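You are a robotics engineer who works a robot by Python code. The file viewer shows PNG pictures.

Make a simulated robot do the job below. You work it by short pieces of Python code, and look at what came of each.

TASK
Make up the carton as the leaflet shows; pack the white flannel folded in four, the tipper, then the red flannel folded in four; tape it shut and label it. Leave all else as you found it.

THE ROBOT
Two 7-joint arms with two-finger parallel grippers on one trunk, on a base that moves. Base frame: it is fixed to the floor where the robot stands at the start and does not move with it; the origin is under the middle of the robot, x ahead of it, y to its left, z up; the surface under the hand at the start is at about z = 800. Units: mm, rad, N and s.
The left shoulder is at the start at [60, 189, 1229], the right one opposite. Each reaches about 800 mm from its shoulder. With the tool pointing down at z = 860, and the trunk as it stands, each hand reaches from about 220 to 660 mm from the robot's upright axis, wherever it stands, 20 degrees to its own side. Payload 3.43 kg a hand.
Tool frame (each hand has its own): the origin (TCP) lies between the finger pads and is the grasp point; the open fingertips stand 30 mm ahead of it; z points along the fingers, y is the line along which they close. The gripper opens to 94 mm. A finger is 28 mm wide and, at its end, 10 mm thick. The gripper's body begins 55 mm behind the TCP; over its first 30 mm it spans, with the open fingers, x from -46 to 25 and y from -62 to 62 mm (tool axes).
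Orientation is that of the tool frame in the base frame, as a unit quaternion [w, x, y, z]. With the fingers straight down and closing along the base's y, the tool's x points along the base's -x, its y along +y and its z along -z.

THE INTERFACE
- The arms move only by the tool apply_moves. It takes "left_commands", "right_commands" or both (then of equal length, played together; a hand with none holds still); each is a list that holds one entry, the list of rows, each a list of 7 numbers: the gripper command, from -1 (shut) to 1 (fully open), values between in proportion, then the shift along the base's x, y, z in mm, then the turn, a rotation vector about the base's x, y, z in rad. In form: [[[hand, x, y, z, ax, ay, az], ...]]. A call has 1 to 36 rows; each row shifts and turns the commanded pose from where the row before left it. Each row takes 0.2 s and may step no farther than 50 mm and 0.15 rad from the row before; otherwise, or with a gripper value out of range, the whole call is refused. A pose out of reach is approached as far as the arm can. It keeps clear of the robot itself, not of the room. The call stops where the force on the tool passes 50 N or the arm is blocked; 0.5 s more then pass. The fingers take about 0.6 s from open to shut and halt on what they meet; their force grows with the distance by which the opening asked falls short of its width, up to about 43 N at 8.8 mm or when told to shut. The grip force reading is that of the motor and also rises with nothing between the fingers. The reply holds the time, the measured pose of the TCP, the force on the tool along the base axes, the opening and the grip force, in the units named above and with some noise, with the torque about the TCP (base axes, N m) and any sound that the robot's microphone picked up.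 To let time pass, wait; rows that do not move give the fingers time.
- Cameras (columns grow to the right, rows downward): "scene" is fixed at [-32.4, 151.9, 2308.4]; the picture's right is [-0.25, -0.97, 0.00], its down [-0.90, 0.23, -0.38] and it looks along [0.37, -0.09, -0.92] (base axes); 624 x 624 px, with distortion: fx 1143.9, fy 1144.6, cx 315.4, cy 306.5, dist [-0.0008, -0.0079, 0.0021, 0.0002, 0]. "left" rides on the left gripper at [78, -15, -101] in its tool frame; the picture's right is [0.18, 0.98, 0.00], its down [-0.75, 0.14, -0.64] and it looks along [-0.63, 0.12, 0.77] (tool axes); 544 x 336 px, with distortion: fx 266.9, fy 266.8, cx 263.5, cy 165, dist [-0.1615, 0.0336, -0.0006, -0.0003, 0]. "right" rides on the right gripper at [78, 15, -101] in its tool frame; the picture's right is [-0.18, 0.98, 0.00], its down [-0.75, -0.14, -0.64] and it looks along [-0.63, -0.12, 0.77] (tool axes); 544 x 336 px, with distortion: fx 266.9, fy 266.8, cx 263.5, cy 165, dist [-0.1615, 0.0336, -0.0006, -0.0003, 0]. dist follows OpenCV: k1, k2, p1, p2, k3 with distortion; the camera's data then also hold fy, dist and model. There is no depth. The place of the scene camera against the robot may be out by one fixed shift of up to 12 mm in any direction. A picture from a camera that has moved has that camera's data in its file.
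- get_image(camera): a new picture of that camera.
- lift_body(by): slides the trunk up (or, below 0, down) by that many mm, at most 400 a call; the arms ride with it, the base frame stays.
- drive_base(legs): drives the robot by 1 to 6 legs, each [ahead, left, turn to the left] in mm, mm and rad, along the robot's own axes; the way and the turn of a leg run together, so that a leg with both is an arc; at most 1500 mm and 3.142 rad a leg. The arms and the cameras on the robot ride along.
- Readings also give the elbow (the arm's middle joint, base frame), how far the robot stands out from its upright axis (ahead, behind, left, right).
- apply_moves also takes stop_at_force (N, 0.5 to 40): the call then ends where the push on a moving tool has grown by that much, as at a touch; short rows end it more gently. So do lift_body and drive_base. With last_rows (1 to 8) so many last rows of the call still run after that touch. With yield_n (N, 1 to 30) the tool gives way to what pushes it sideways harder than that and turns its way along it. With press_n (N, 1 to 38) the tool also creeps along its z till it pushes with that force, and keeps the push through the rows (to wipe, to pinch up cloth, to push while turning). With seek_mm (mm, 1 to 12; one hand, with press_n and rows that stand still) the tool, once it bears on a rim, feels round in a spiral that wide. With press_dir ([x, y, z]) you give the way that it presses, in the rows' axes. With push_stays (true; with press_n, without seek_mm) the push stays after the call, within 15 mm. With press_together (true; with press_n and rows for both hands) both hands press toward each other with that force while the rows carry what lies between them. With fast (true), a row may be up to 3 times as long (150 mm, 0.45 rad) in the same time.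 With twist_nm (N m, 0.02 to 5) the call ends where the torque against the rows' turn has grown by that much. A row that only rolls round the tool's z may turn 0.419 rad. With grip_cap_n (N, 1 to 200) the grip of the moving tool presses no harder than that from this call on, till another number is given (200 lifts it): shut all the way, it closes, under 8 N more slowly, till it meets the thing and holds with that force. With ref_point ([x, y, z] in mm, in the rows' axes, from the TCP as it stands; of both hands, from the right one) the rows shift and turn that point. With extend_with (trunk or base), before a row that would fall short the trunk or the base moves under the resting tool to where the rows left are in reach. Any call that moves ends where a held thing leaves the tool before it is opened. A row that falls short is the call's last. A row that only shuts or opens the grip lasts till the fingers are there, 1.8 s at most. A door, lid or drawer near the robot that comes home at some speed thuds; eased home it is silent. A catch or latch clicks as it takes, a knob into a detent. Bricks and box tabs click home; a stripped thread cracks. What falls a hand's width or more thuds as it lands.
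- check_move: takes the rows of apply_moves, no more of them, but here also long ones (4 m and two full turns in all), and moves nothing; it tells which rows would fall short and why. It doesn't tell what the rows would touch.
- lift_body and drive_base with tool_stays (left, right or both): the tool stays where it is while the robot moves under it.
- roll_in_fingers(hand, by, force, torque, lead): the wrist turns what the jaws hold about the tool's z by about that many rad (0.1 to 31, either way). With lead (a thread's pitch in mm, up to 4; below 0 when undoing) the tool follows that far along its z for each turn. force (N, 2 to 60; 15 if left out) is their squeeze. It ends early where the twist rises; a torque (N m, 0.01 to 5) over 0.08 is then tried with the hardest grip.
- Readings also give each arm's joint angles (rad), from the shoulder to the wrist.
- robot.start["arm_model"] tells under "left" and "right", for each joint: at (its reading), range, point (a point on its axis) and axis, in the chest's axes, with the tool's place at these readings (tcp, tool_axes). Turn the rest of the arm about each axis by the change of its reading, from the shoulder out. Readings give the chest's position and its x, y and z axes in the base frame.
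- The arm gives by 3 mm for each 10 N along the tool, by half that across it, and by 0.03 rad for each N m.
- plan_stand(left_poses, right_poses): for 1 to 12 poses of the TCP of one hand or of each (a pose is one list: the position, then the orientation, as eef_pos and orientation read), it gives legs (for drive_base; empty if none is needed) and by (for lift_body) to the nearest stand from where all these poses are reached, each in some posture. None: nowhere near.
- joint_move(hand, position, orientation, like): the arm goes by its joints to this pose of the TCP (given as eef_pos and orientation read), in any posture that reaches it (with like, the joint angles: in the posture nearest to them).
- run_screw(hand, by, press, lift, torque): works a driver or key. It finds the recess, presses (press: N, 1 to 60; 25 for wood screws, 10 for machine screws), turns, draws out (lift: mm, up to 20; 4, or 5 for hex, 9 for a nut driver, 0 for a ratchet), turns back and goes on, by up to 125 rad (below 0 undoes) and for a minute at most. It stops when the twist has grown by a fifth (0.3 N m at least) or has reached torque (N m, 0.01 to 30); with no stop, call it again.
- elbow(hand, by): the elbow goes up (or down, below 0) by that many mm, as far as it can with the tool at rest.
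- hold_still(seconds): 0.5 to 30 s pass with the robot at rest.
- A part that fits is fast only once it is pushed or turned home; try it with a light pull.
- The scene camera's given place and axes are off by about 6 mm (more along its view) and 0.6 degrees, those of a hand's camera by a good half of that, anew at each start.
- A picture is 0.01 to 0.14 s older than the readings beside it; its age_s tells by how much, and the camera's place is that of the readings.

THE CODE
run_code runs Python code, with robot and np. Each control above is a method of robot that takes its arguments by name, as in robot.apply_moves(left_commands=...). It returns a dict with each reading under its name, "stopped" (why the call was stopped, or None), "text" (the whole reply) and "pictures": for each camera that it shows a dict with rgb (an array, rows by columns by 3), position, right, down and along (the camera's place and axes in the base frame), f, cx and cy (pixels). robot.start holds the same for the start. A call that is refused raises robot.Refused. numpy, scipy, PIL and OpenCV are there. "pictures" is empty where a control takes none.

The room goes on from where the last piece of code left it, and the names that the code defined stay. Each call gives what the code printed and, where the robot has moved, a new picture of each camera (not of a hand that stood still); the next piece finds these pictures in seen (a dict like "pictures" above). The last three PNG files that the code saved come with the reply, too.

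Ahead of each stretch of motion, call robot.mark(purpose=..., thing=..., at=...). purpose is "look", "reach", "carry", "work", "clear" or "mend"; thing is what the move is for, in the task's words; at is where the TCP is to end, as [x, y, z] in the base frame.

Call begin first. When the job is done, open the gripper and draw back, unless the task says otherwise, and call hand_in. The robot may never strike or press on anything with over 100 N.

Request:
begin()

```text
The code runs in /workdir/runs/start0.
time_s: 0.0
left_eef_pos: [352.8, 211.3, 1033.4]
left_orientation: [-0.006, 0.0, 1.0, -0.001]
left_force: [0.0, 0.0, 0.0]
left_torque: [0.0, 0.0, 0.0]
left_opening: 94.0
left_finger_force: 0.0
left_joint angles: [0.075, 0.26, 0.436, 2.096, 0.0, 0.36, -0.075]
left_elbow: [229.1, 200.9, 1482.0]
right_eef_pos: [347.1, -53.0, 979.3]
right_orientation: [-0.001, 0.004, 1.0, 0.0]
right_force: [0.0, 0.0, 0.0]
right_torque: [0.0, 0.0, 0.0]
right_opening: 94.0
right_finger_force: 0.1
right_joint angles: [-0.442, 0.44, 0.494, 1.958, 0.005, 0.248, 0.447]
right_elbow: [255.0, -96.7, 1439.1]
trunk travel left (down, up): [-801.0, 189.0]
robot x, y, heading: [0.8, -4.4, 0.004]
stands out: [400.0, 230.0, 270.0, 280.0]
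chest position: [1.6, 0.5, 1228.4]
chest axes: [[1.0, 0.0, -0.0014], [0.0, 1.0, -0.0005], [0.0014, 0.0005, 1.0]]
at 0 s; pictures: scene, right, left
```

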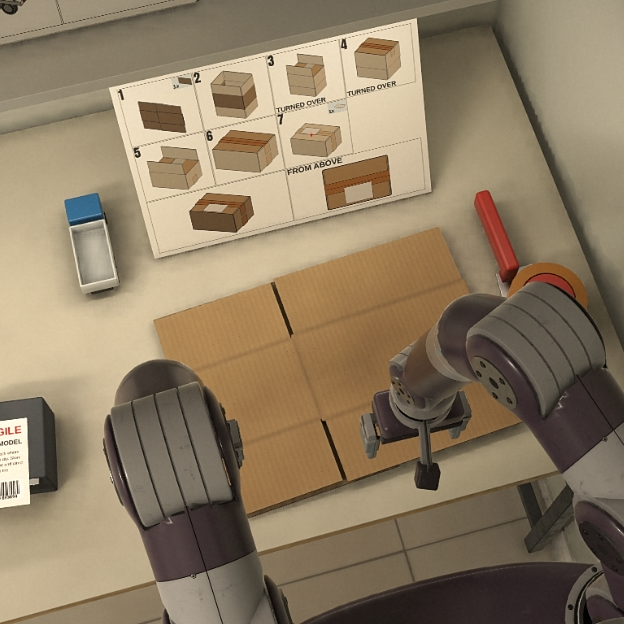

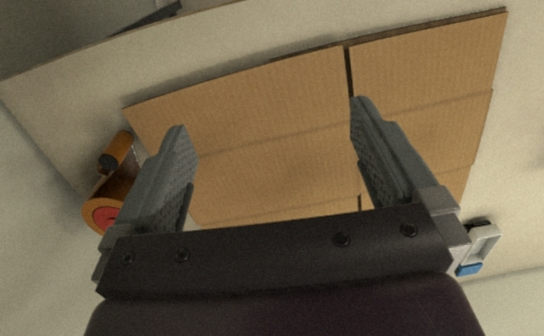

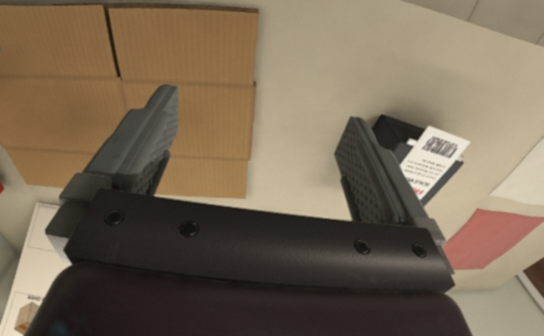

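```python
import cv2, numpy as np
from PIL import Image
print(robot.start.keys())
P=robot.start['pictures']
for k,v in P.items():
    print(k,{a:(b if a!='rgb' else b.shape) for a,b in v.items()})
def crop(rgb,x0,y0,x1,y1,s,name):
    im=Image.fromarray(rgb[y0:y1,x0:x1]).resize((int((x1-x0)*s),int((y1-y0)*s)),Image.LANCZOS); im.save(name)
acc=np.zeros((624,624,3))
for i in range(8):
    r=robot.get_image(camera='scene')
    acc+=r['pictures']['scene']['rgb']
sc=(acc/8).astype(np.uint8)
print(r['text'])
crop(sc,100,10,440,270,4,'leaf.png')
crop(sc,0,0,624,624,2,'scene.png')
print(robot.start['arm_model'])
```

```text
dict_keys(['stopped', 'text', 'time_s', 'left_eef_pos', 'left_orientation', 'left_force', 'left_torque', 'left_opening', 'left_finger_force', 'left_joint angles', 'left_elbow', 'right_eef_pos', 'right_orientation', 'right_force', 'right_torque', 'right_opening', 'right_finger_force', 'right_joint angles', 'right_elbow', 'trunk travel left (down, up)', 'robot x, y, heading', 'stands out', 'chest position', 'chest axes', 'pictures', 'arm_model'])
scene {'position': array([ -32.4,  151.9, 2308.4]), 'right': array([-0.2465, -0.9691,  0.    ]), 'down': array([-0.8956,  0.2278, -0.3821]), 'along': array([ 0.3704, -0.0942, -0.9241]), 'f': 1143.9, 'cx': 315.4, 'cy': 306.5, 'fy': 1144.6, 'dist': array([-0.0008, -0.0079,  0.0021,  0.0002,  0.    ]), 'model': 'radial', 'age_s': 0.125, 'rgb': (624, 624, 3)}
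right {'position': array([ 269.6,  -37.5, 1080.9]), 'right': array([0.1928, 0.9813, 0.0014]), 'down': array([ 0.7533, -0.1489,  0.6405]), 'along': array([ 0.6287, -0.1224, -0.768 ]), 'f': 266.9, 'cx': 263.5, 'cy': 165.0, 'fy': 266.8, 'dist': array([-0.1615,  0.0336, -0.0006, -0.0003,  0.    ]), 'model': 'radial', 'age_s': 0.118, 'rgb': (336, 544, 3)}
left {'position': array([ 277. ,  196.1, 1135.2]), 'right': array([-0.1845,  0.9828,  0.0018]), 'down': array([0.761 , 0.1418, 0.633 ]), 'along': array([ 0.6219,  0.1181, -0.7742]), 'f': 266.9, 'cx': 263.5, 'cy': 165.0, 'fy': 266.8, 'dist': array([-0.1615,  0.0336, -0.0006, -0.0003,  0.    ]), 'model': 'radial', 'age_s': 0.098, 'rgb': (336, 544, 3)}
taken
{'left': {'at': [0.07435, 0.2597, 0.43651, 2.09631, 0.00035, 0.35919, -0.0747], 'range': [[-2.25147, 2.25147], [-0.31416, 2.70526], [-0.45379, 1.65806], [0.03491, 2.56563], [-2.86234, 2.86234], [-2.00713, 0.95993], [-3.00197, 3.00197]], 'point': [[58.5, 188.3, -99.4], [58.3, 188.2, 0.6], [98.8, 191.2, 154.1], [226.7, 200.7, 253.8], [288.8, 205.3, 184.4], [351.8, 210.1, 11.7], [351.2, 210.1, -58.3]], 'axis': [[-0.0014, -0.0005, 1.0], [-0.0744, 0.9972, 0.0004], [-0.0744, 0.9972, 0.0004], [-0.0744, 0.9972, 0.0004], [-0.3424, -0.0259, 0.9392], [-0.0747, 0.9972, 0.0003], [0.0087, 0.0004, 1.0]], 'slides': [False, False, False, False, False, False, False], 'tcp': [350.0, 210.0, -193.3], 'tool_axes': [[-1.0, 0.0, 0.0087], [0.0, 1.0, -0.0004], [-0.0087, -0.0004, -1.0]]}, 'right': {'at': [-0.44157, 0.44035, 0.4941, 1.95878, 0.00454, 0.24749, 0.44628], 'range': [[-2.25147, 2.25147], [-0.31416, 2.70526], [-0.45379, 1.65806], [0.03491, 2.56563], [-2.86234, 2.86234], [-2.00713, 0.95993], [-3.00197, 3.00197]], 'point': [[58.5, -189.4, -99.6], [58.3, -189.5, 0.4], [119.3, -160.6, 144.1], [253.3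, -97.3, 210.8], [303.0, -73.8, 135.5], [344.2, -54.4, -42.8], [344.3, -54.2, -112.8]], 'axis': [[0.0014, 0.0005, -1.0], [-0.4273, 0.9041, -0.0001], [-0.4273, 0.9041, -0.0001], [-0.4273, 0.9041, -0.0001], [0.2235, 0.1055, -0.969], [-0.4233, 0.906, 0.001], [0.0017, 0.0019, -1.0]], 'slides': [False, False, False, False, False, False, False], 'tcp': [344.5, -54.0, -247.7], 'tool_axes': [[-1.0, 0.0091, -0.0016], [0.0091, 1.0, 0.0019], [0.0017, 0.0019, -1.0]]}}
at 0 s; pictures: leaf.png, scene.png
```

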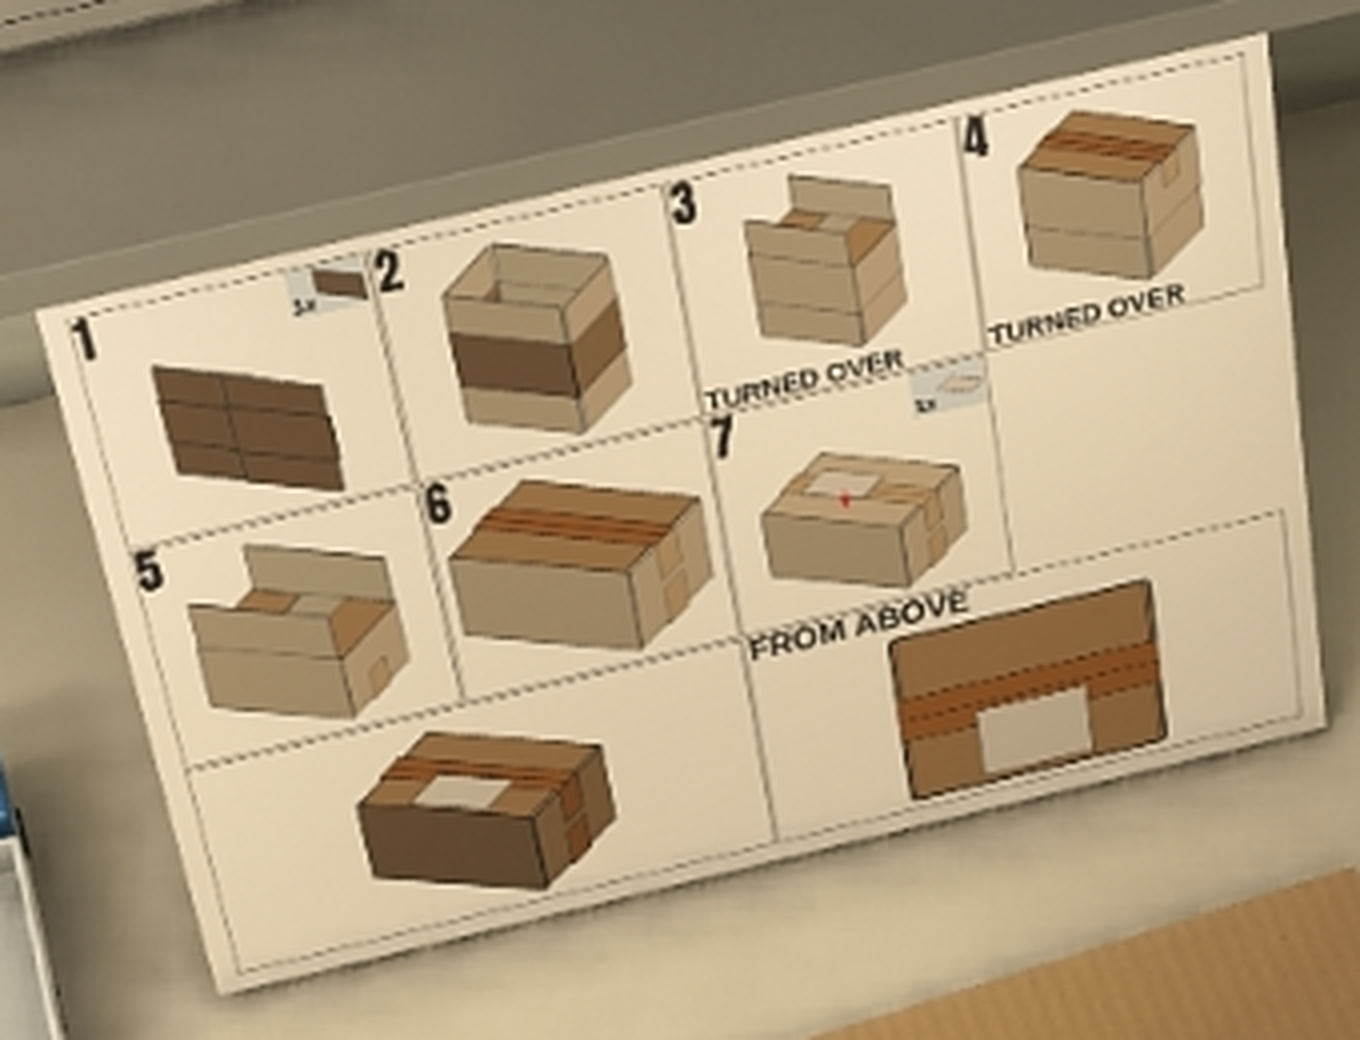

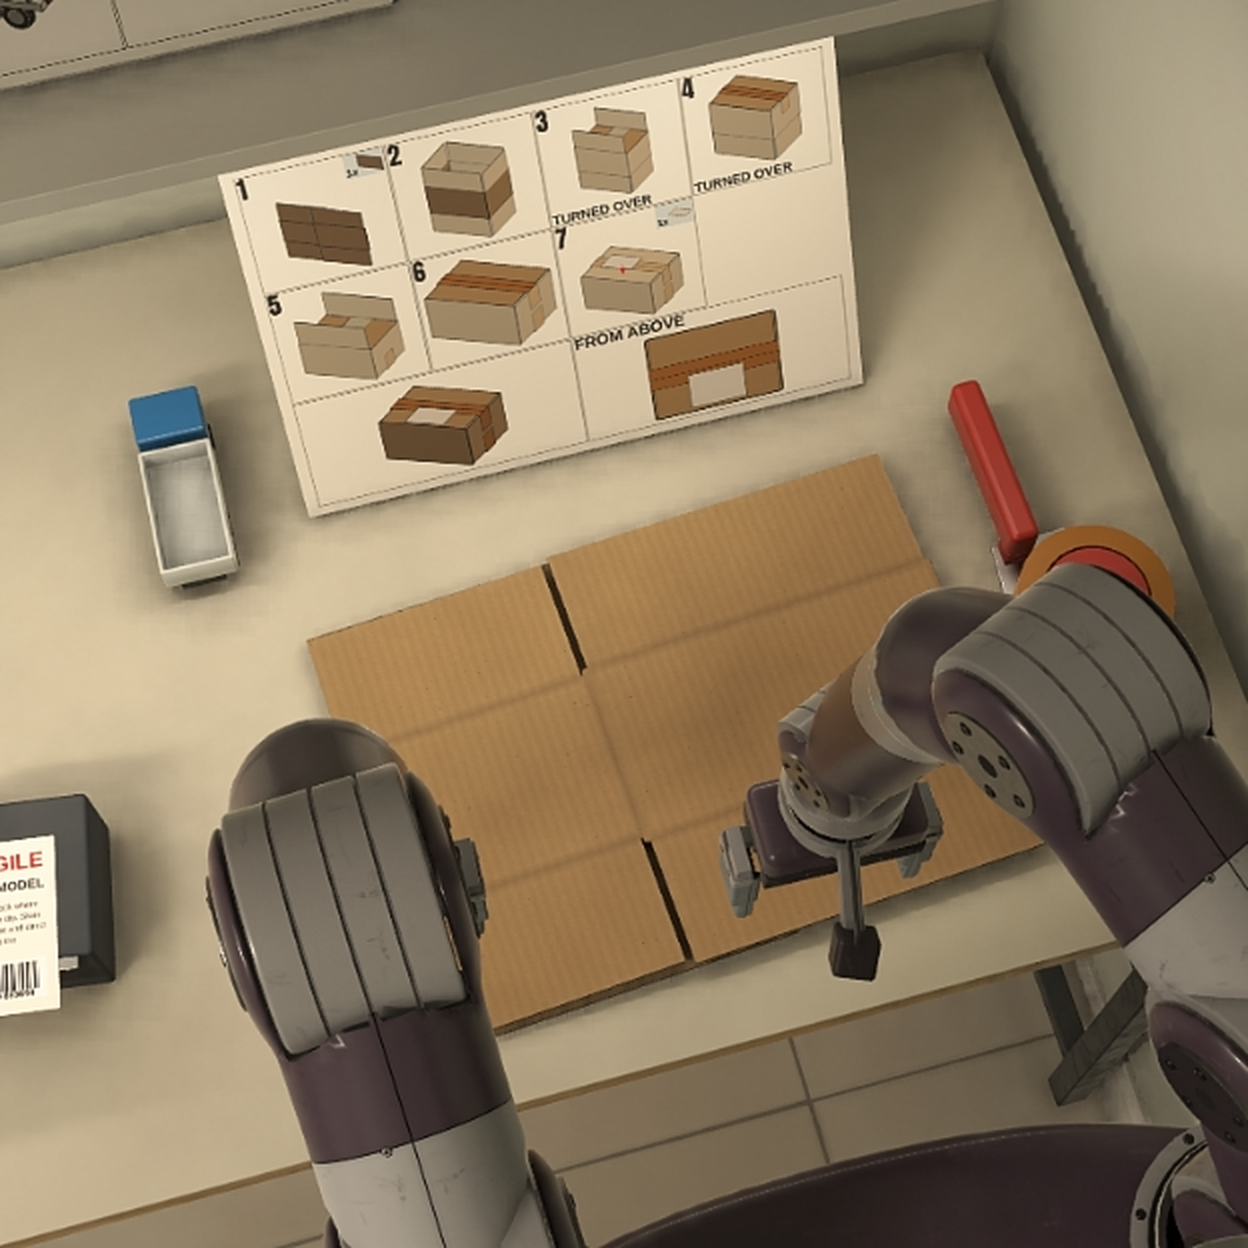

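```python
from scipy.spatial.transform import Rotation as Rot
import time
def Kmat(c): return np.array([[c['f'],0,c['cx']],[0,c.get('fy',c['f']),c['cy']],[0,0,1.]])
def Rc(c): return np.array([c['right'],c['down'],c['along']])
def proj(c,X):
    X=np.atleast_2d(np.asarray(X,float)); Y=(X-c['position'])@Rc(c).T
    z=np.maximum(Y[:,2],1e-6); x=Y[:,0]/z; y=Y[:,1]/z
    k1,k2,p1,p2,k3=c['dist']; r2=x*x+y*y
    f=1+k1*r2+k2*r2*r2+k3*r2**3
    xd=x*f+2*p1*x*y+p2*(r2+2*x*x); yd=y*f+p1*(r2+2*y*y)+2*p2*x*y
    uv=np.stack([c['f']*xd+c['cx'],c['fy']*yd+c['cy']],1)
    uv[(Y[:,2]<1)|(r2>4)]=-1000
    return uv
def ray(c,uv):
    p=cv2.undistortPointsIter(np.array([[uv]],float),Kmat(c),np.array(c['dist']),None,None,(cv2.TERM_CRITERIA_COUNT|cv2.TERM_CRITERIA_EPS,100,1e-9))[0,0]
    d=Rc(c).T@np.array([p[0],p[1],1.]); return d/np.linalg.norm(d)
def onz(c,uv,z):
    d=ray(c,uv); t=(z-c['position'][2])/d[2]; return c['position']+t*d
def onplane(c,uv,p0,n):
    d=ray(c,uv); n=np.array(n,float); t=((np.array(p0)-c['position'])@n)/(d@n); return c['position']+t*d
def tri(obs):
    A=np.zeros((3,3)); b=np.zeros(3)
    for c,uv in obs:
        d=ray(c,uv); M=np.eye(3)-np.outer(d,d); A+=M; b+=M@c['position']
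    X=np.linalg.solve(A,b)
    return X,[float(np.linalg.norm(np.cross(X-c['position'],ray(c,uv)))) for c,uv in obs]
def ortho(c,z,x0,x1,y0,y1,s,name=None,grid=50,rgb=None):
    xs=np.arange(x1,x0,-1/s); ys=np.arange(y1,y0,-1/s)
    Y,X=np.meshgrid(ys,xs)
    uv=proj(c,np.stack([X.ravel(),Y.ravel(),np.full(X.size,z)],1)).astype(np.float32)
    im=cv2.remap(c['rgb'] if rgb is None else rgb,uv[:,0].reshape(X.shape),uv[:,1].reshape(X.shape),cv2.INTER_CUBIC)
    if grid:
        ov=im.copy()
        for x in range(int(np.ceil(x0/grid))*grid,int(x1),grid):
            r=int((x1-x)*s); cv2.line(ov,(0,r),(im.shape[1],r),(0,255,255),1)
        for y in range(int(np.ceil(y0/grid))*grid,int(y1),grid):
            q=int((y1-y)*s); cv2.line(ov,(q,0),(q,im.shape[0]),(0,255,255),1)
        im=cv2.addWeighted(ov,0.25,im,0.75,0)
        for x in range(int(np.ceil(x0/grid))*grid,int(x1),grid):
            cv2.putText(im,str(x),(2,int((x1-x)*s)-2),0,0.4,(0,0,255),1)
        for y in range(int(np.ceil(y0/grid))*grid,int(y1),grid):
            cv2.putText(im,str(y),(int((y1-y)*s)+2,12),0,0.4,(0,0,255),1)
    if name: Image.fromarray(im).save(name)
    return im
def grab(cam,n=4):
    acc=0
    for i in range(n):
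        c=robot.get_image(camera=cam)['pictures'][cam]; acc=acc+c['rgb'].astype(float)
    c=dict(c); c['rgb']=np.clip(acc/n+0.5,0,255).astype(np.uint8); return c
def zoom(c,x0,y0,x1,y1,s,name,step=20,pts=None,lines=None,gain=1.0):
    rgb=c['rgb'] if isinstance(c,dict) else c
    im=cv2.resize(rgb[y0:y1,x0:x1],None,fx=s,fy=s,interpolation=cv2.INTER_CUBIC)
    if gain!=1: im=np.clip(255*(im/255.)**(1/gain),0,255).astype(np.uint8)
    f=lambda u:(int(round((u[0]-x0+.5)*s-.5)),int(round((u[1]-y0+.5)*s-.5)))
    if step:
        for x in range((x0//step+1)*step,x1,step):
            q=f((x,0))[0]; cv2.line(im,(q,0),(q,8),(0,0,255),1); cv2.putText(im,str(x),(q-10,20),0,0.4,(0,0,255),1)
        for y in range((y0//step+1)*step,y1,step):
            q=f((0,y))[1]; cv2.line(im,(0,q),(8,q),(0,0,255),1); cv2.putText(im,str(y),(10,q+4),0,0.4,(0,0,255),1)
    if pts is not None:
        for u in proj(c,pts): cv2.drawMarker(im,f(u),(0,255,0),cv2.MARKER_CROSS,10,1)
    if lines is not None:
        for a,b in lines:
            U=proj(c,np.linspace(a,b,20))
            for i in range(19):
                if U[i,0]>-900 and U[i+1,0]>-900: cv2.line(im,f(U[i]),f(U[i+1]),(0,255,0),1,cv2.LINE_AA)
    Image.fromarray(im).save(name)
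S0=grab('scene',8);L0=grab('left',8);R0=grab('right',8)
ortho(S0,800,100,1050,-450,650,1.2,'o.png')
zoom(L0,0,0,544,336,2.6,'l.png');zoom(R0,0,0,544,336,2.6,'r.png')
```

```text
at 0 s; pictures: o.png, l.png, r.png
```

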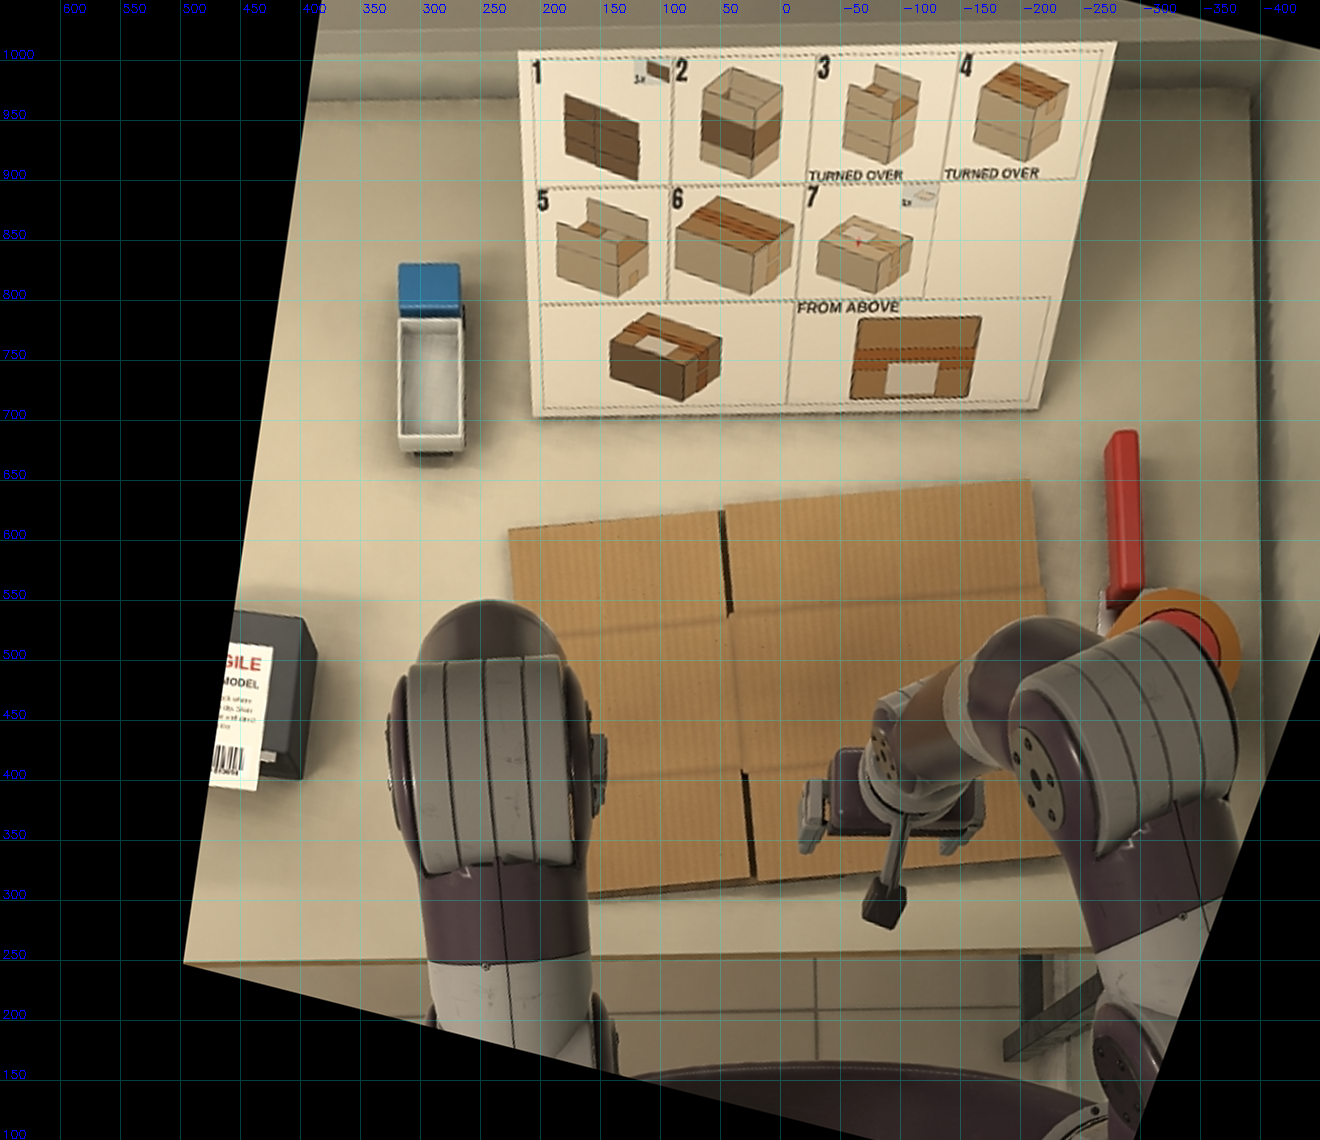

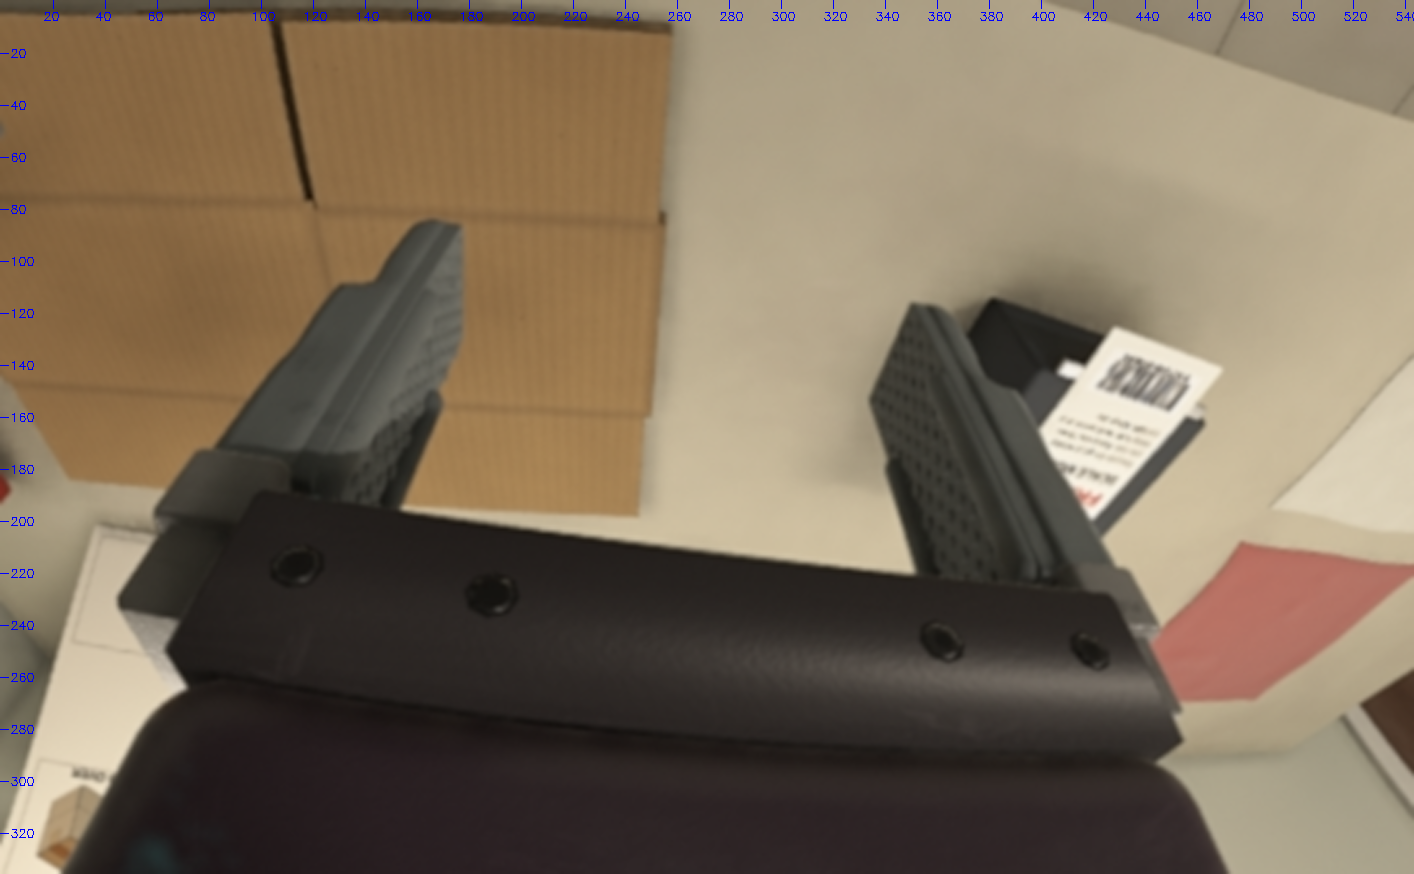

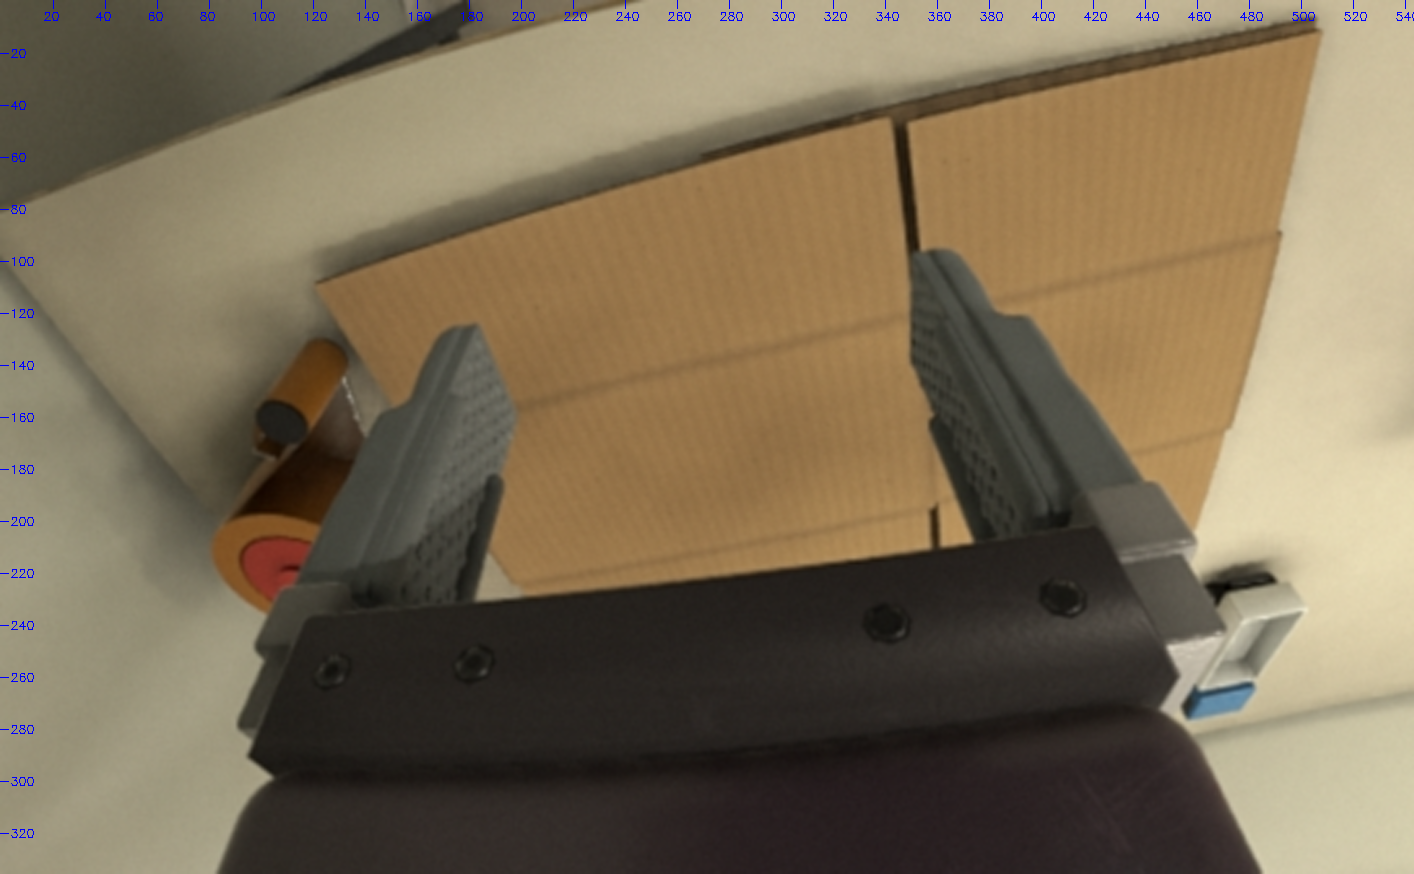

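```python
ortho(L0,800,100,1150,-300,1500,0.8,'ol.png')
ortho(R0,800,100,1050,-500,650,1.2,'or.png')
zoom(R0,70,110,170,250,8,'r.png',step=10,gain=1.4)
```

```text
at 0 s; pictures: ol.png, or.png, r.png
```

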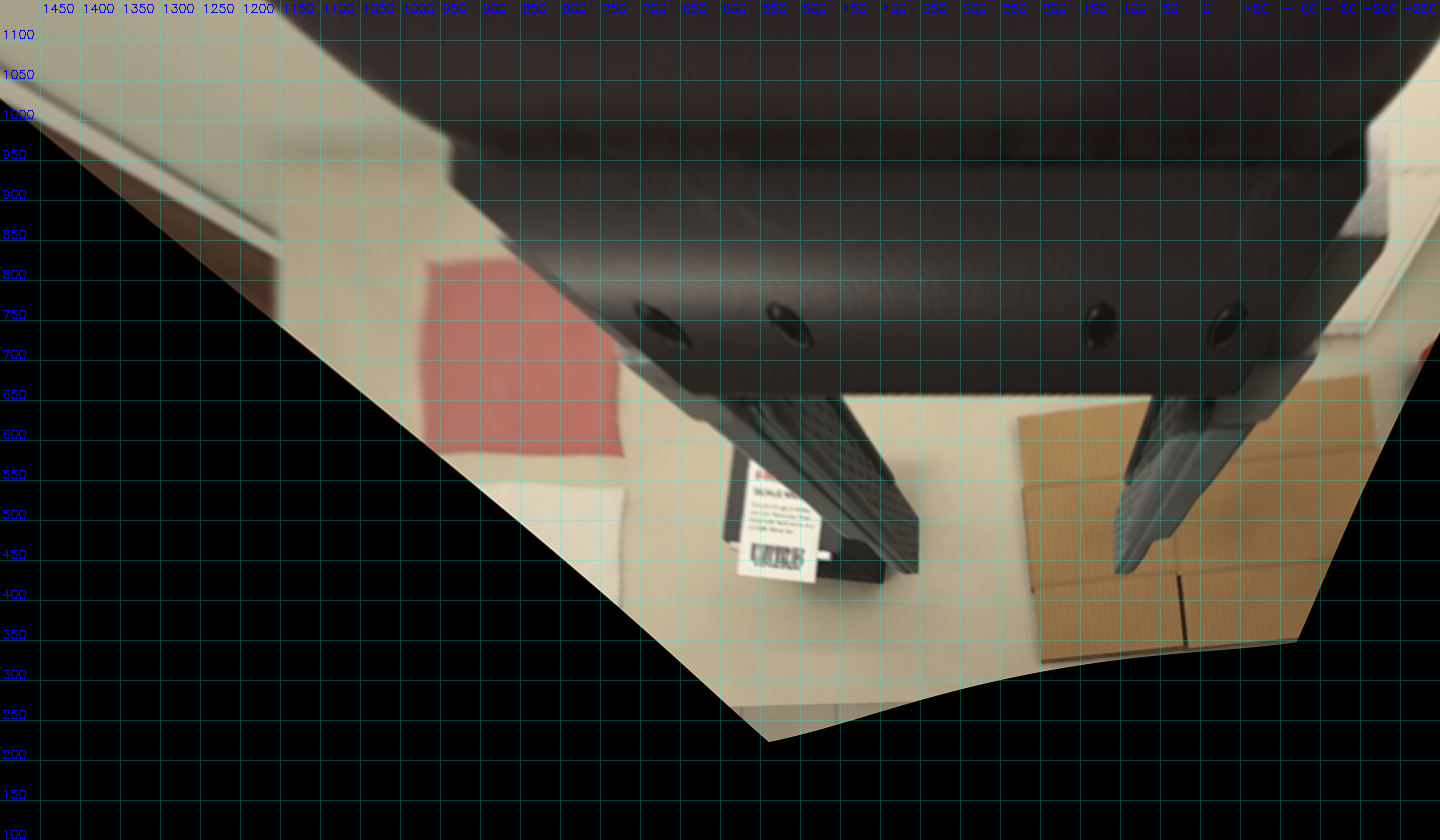

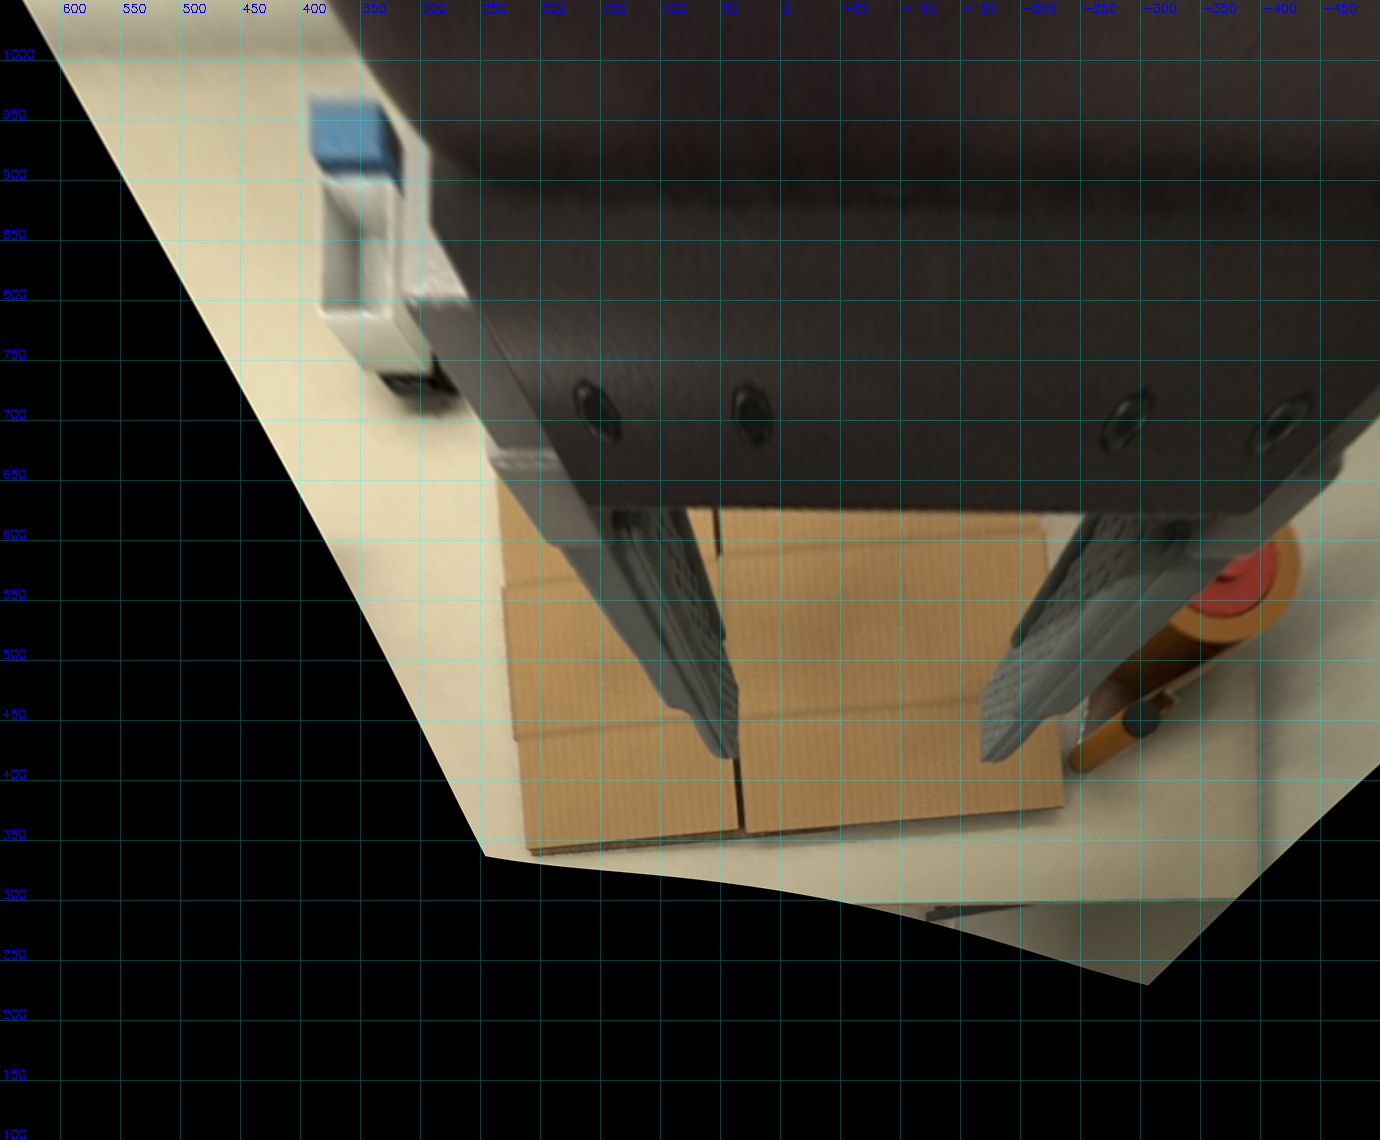

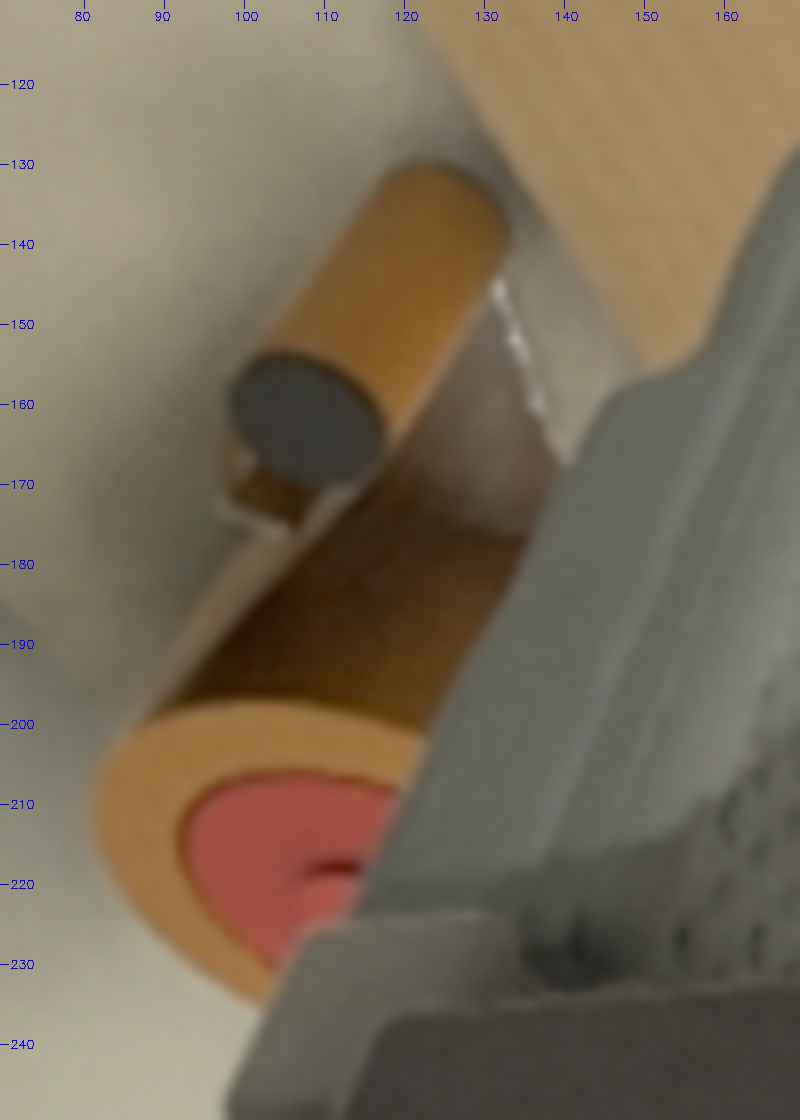

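```python
def q2R(q): return Rot.from_quat([q[1],q[2],q[3],q[0]]).as_matrix()
def R2q(R):
    q=Rot.from_matrix(R).as_quat(); return [float(q[3]),float(q[0]),float(q[1]),float(q[2])]
st=robot.start
def toolpts(st,h,pts): return np.array(st[h+'_eef_pos'])+np.array(pts,float)@q2R(st[h+'_orientation']).T
tips=[[x,y,30] for x in(-14,14) for y in (-47,47,-57,57)]+[[25,y,-55] for y in(-62,-47,0,47,62)]
for h,c in (('left',L0),('right',R0)):
    print(h,proj(c,toolpts(st,h,tips)).round(1).tolist())
    Rt=q2R(st[h+'_orientation']); print(Rt.T@(c['position']-st[h+'_eef_pos']),(Rc(c)@Rt).round(4))
    zoom(c,40,60,480,300,3.4,h+'.png',pts=toolpts(st,h,tips),gain=1.5)
zoom(S0,330,360,500,500,7,'s.png',step=10,pts=np.vstack([toolpts(st,'right',tips),[R0['position']]]),gain=1.4)
```

```text
left [[181.7, 131.1], [334.3, 154.3], [164.9, 128.6], [348.9, 156.6], [181.9, 87.0], [351.0, 115.8], [163.3, 84.3], [366.8, 119.0], [51.4, 177.0], [104.3, 185.6], [284.3, 210.2], [432.2, 225.3], [467.7, 228.3]]
[  77.01591501  -15.4026525  -100.85250186] [[ 0.1845  0.9828 -0.0016]
 [-0.7533  0.1405 -0.6424]
 [-0.6311  0.1196  0.7664]]
right [[193.4, 154.8], [345.2, 131.5], [178.9, 157.2], [361.8, 129.1], [176.8, 116.7], [344.9, 87.8], [161.0, 119.8], [363.4, 85.1], [61.9, 229.0], [97.6, 225.9], [245.0, 210.4], [422.1, 185.6], [474.0, 177.0]]
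[  77.82455948   14.87870176 -101.44467544] [[-0.1849  0.9828 -0.0018]
 [-0.7532 -0.1429 -0.642 ]
 [-0.6312 -0.1174  0.7667]]
at 0 s; pictures: left.png, right.png, s.png
```

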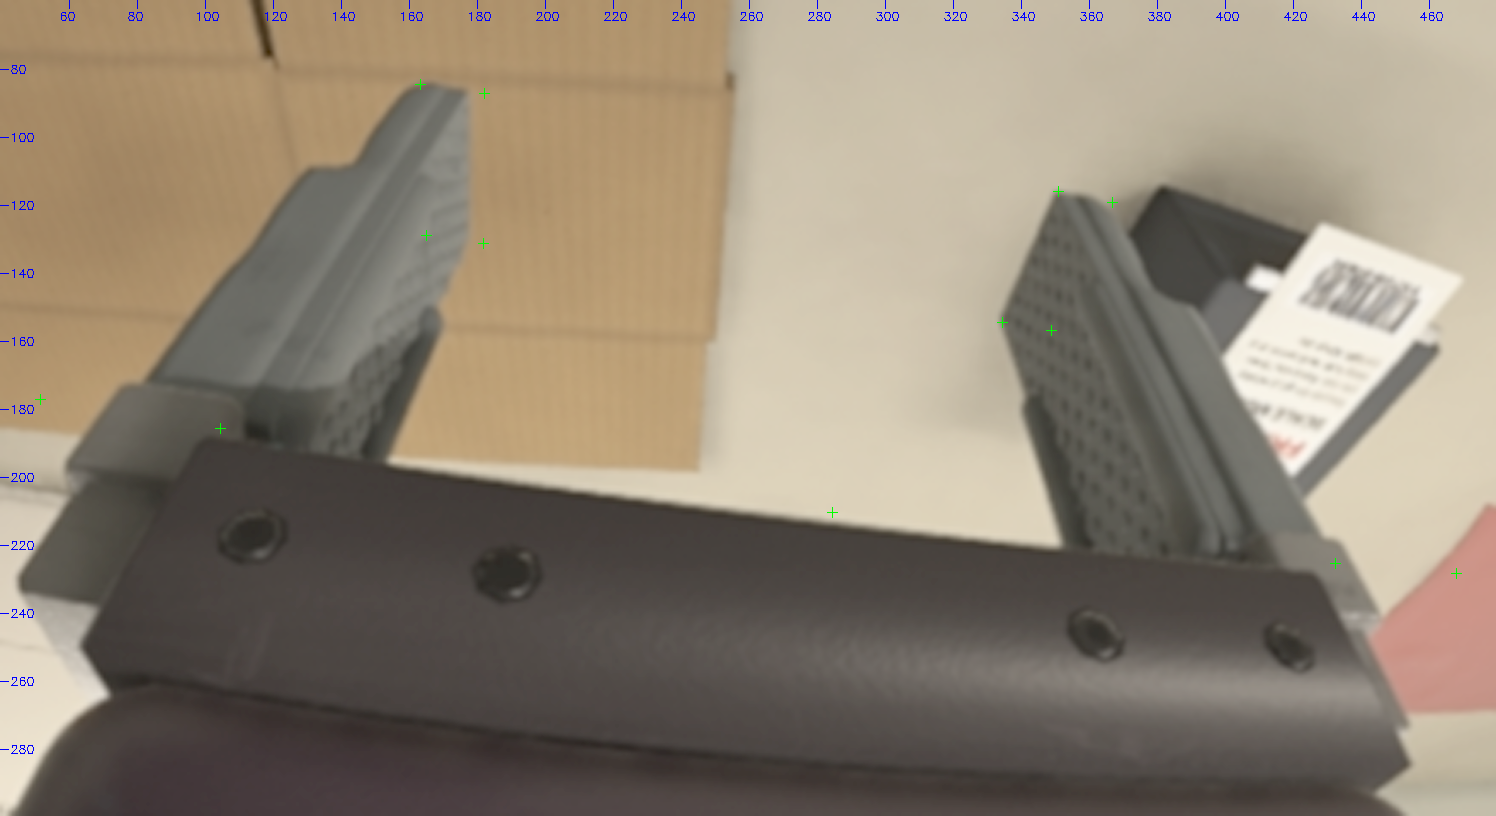

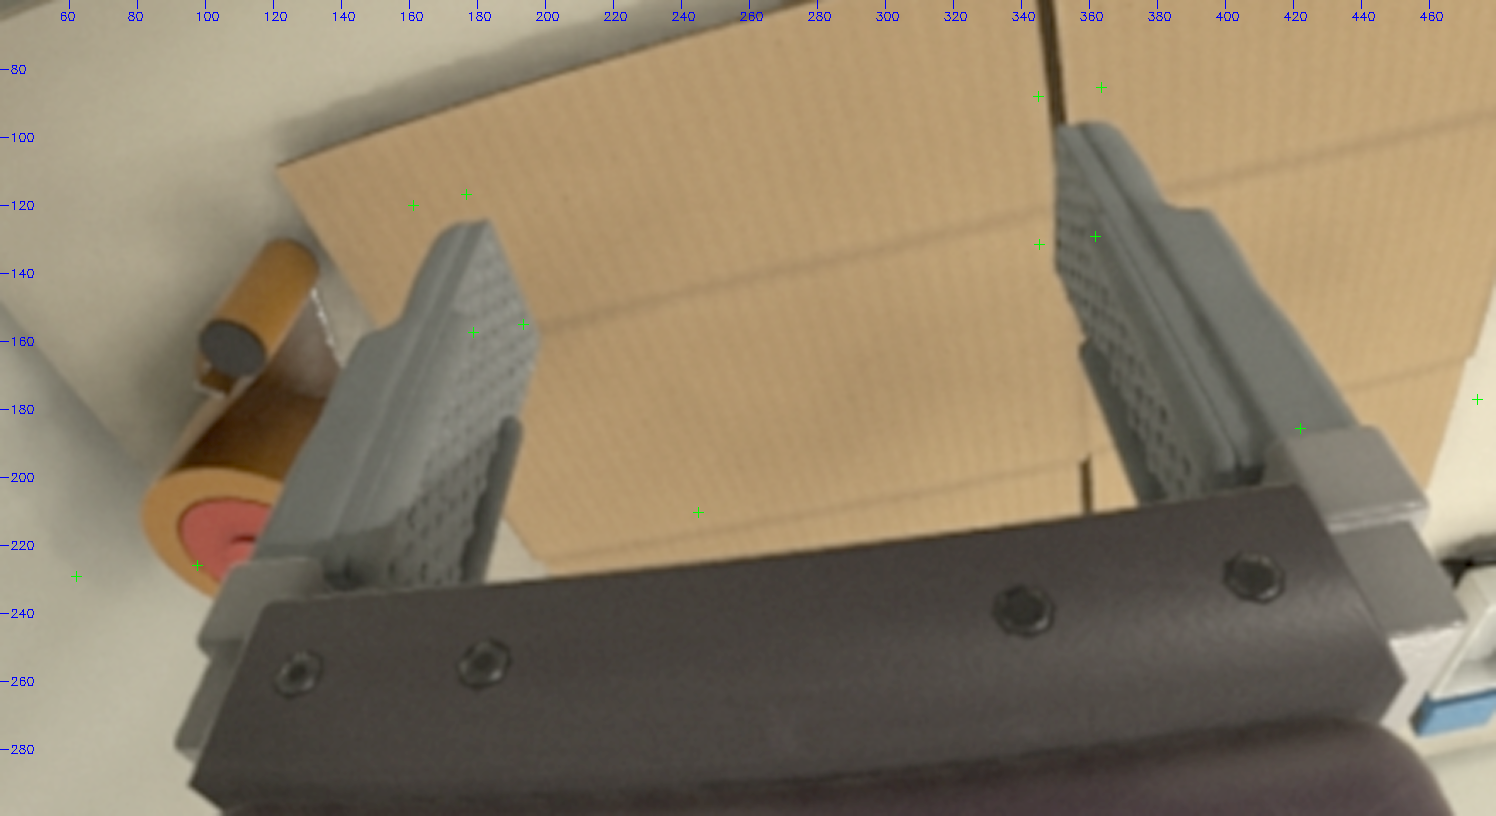

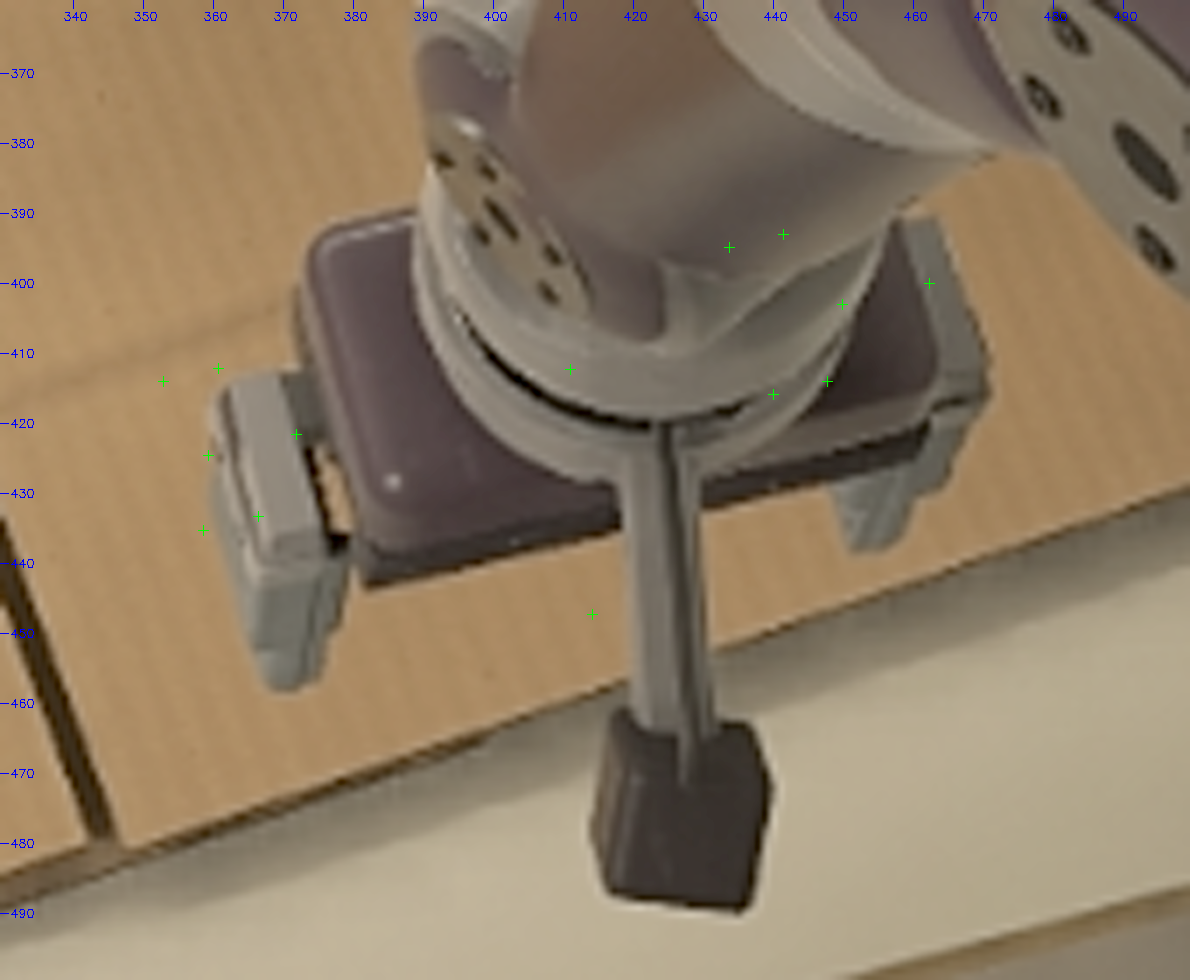

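```python
def mosaic(items,name,r=14,s=10,cols=5,gain=1.3):
    tiles=[]
    for c,uv in items:
        u,v=uv; M=np.array([[1/s,0,u-r],[0,1/s,v-r]])
        t=cv2.warpAffine(c['rgb'],M,(2*r*s,2*r*s),flags=cv2.INTER_CUBIC|cv2.WARP_INVERSE_MAP)
        t=np.clip(255*(t/255.)**(1/gain),0,255).astype(np.uint8)
        cv2.drawMarker(t,(r*s,r*s),(0,255,0),cv2.MARKER_CROSS,12,1)
        cv2.putText(t,'%d: %.1f,%.1f'%(len(tiles),u,v),(3,14),0,0.5,(0,0,255),1); cv2.rectangle(t,(0,0),(2*r*s-1,2*r*s-1),(255,255,255),1)
        tiles.append(t)
    while len(tiles)%cols: tiles.append(np.zeros_like(tiles[0]))
    Image.fromarray(np.vstack([np.hstack(tiles[i:i+cols]) for i in range(0,len(tiles),cols)])).save(name)
it=[(L0,(257.5,12.5)),(R0,(507.5,11.5)),(L0,(118.5,76.5)),(S0,(323.3,419.5)),(R0,(342,44.5)),(R0,(348.5,46.5)),(S0,(347,480.5)),(S0,(342.5,479.5)),(L0,(255,86)),(R0,(492,89)),(L0,(250,160)),(R0,(473,164.5)),(L0,(245.5,198)),(S0,(153.5,320)),(R0,(358.5,194.5)),(S0,(291.5,336)),(L0,(26.5,184)),(S0,(439.5,227.5)),(R0,(121,108.5)),(L0,(105,8))]
mosaic(it,'m.png')
it=[(L0,(177,86)),(L0,(177,131)),(L0,(350.5,116)),(L0,(334,154)),(L0,(113.5,217)),(L0,(188.5,228)),(L0,(362,246)),(L0,(418.5,249.5)),(L0,(99,188.5)),(L0,(64,249)),
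(R0,(350,97)),(R0,(350,139)),(R0,(183,124.5)),(R0,(198.5,160)),(R0,(408.5,229.5)),(R0,(340.5,239)),(R0,(182,254.5)),(R0,(127,257.5)),(R0,(421.5,202.5)),(R0,(453,259.5))]
mosaic(it,'m2.png',gain=1.8)
```

```text
at 0 s; pictures: m.png, m2.png
```

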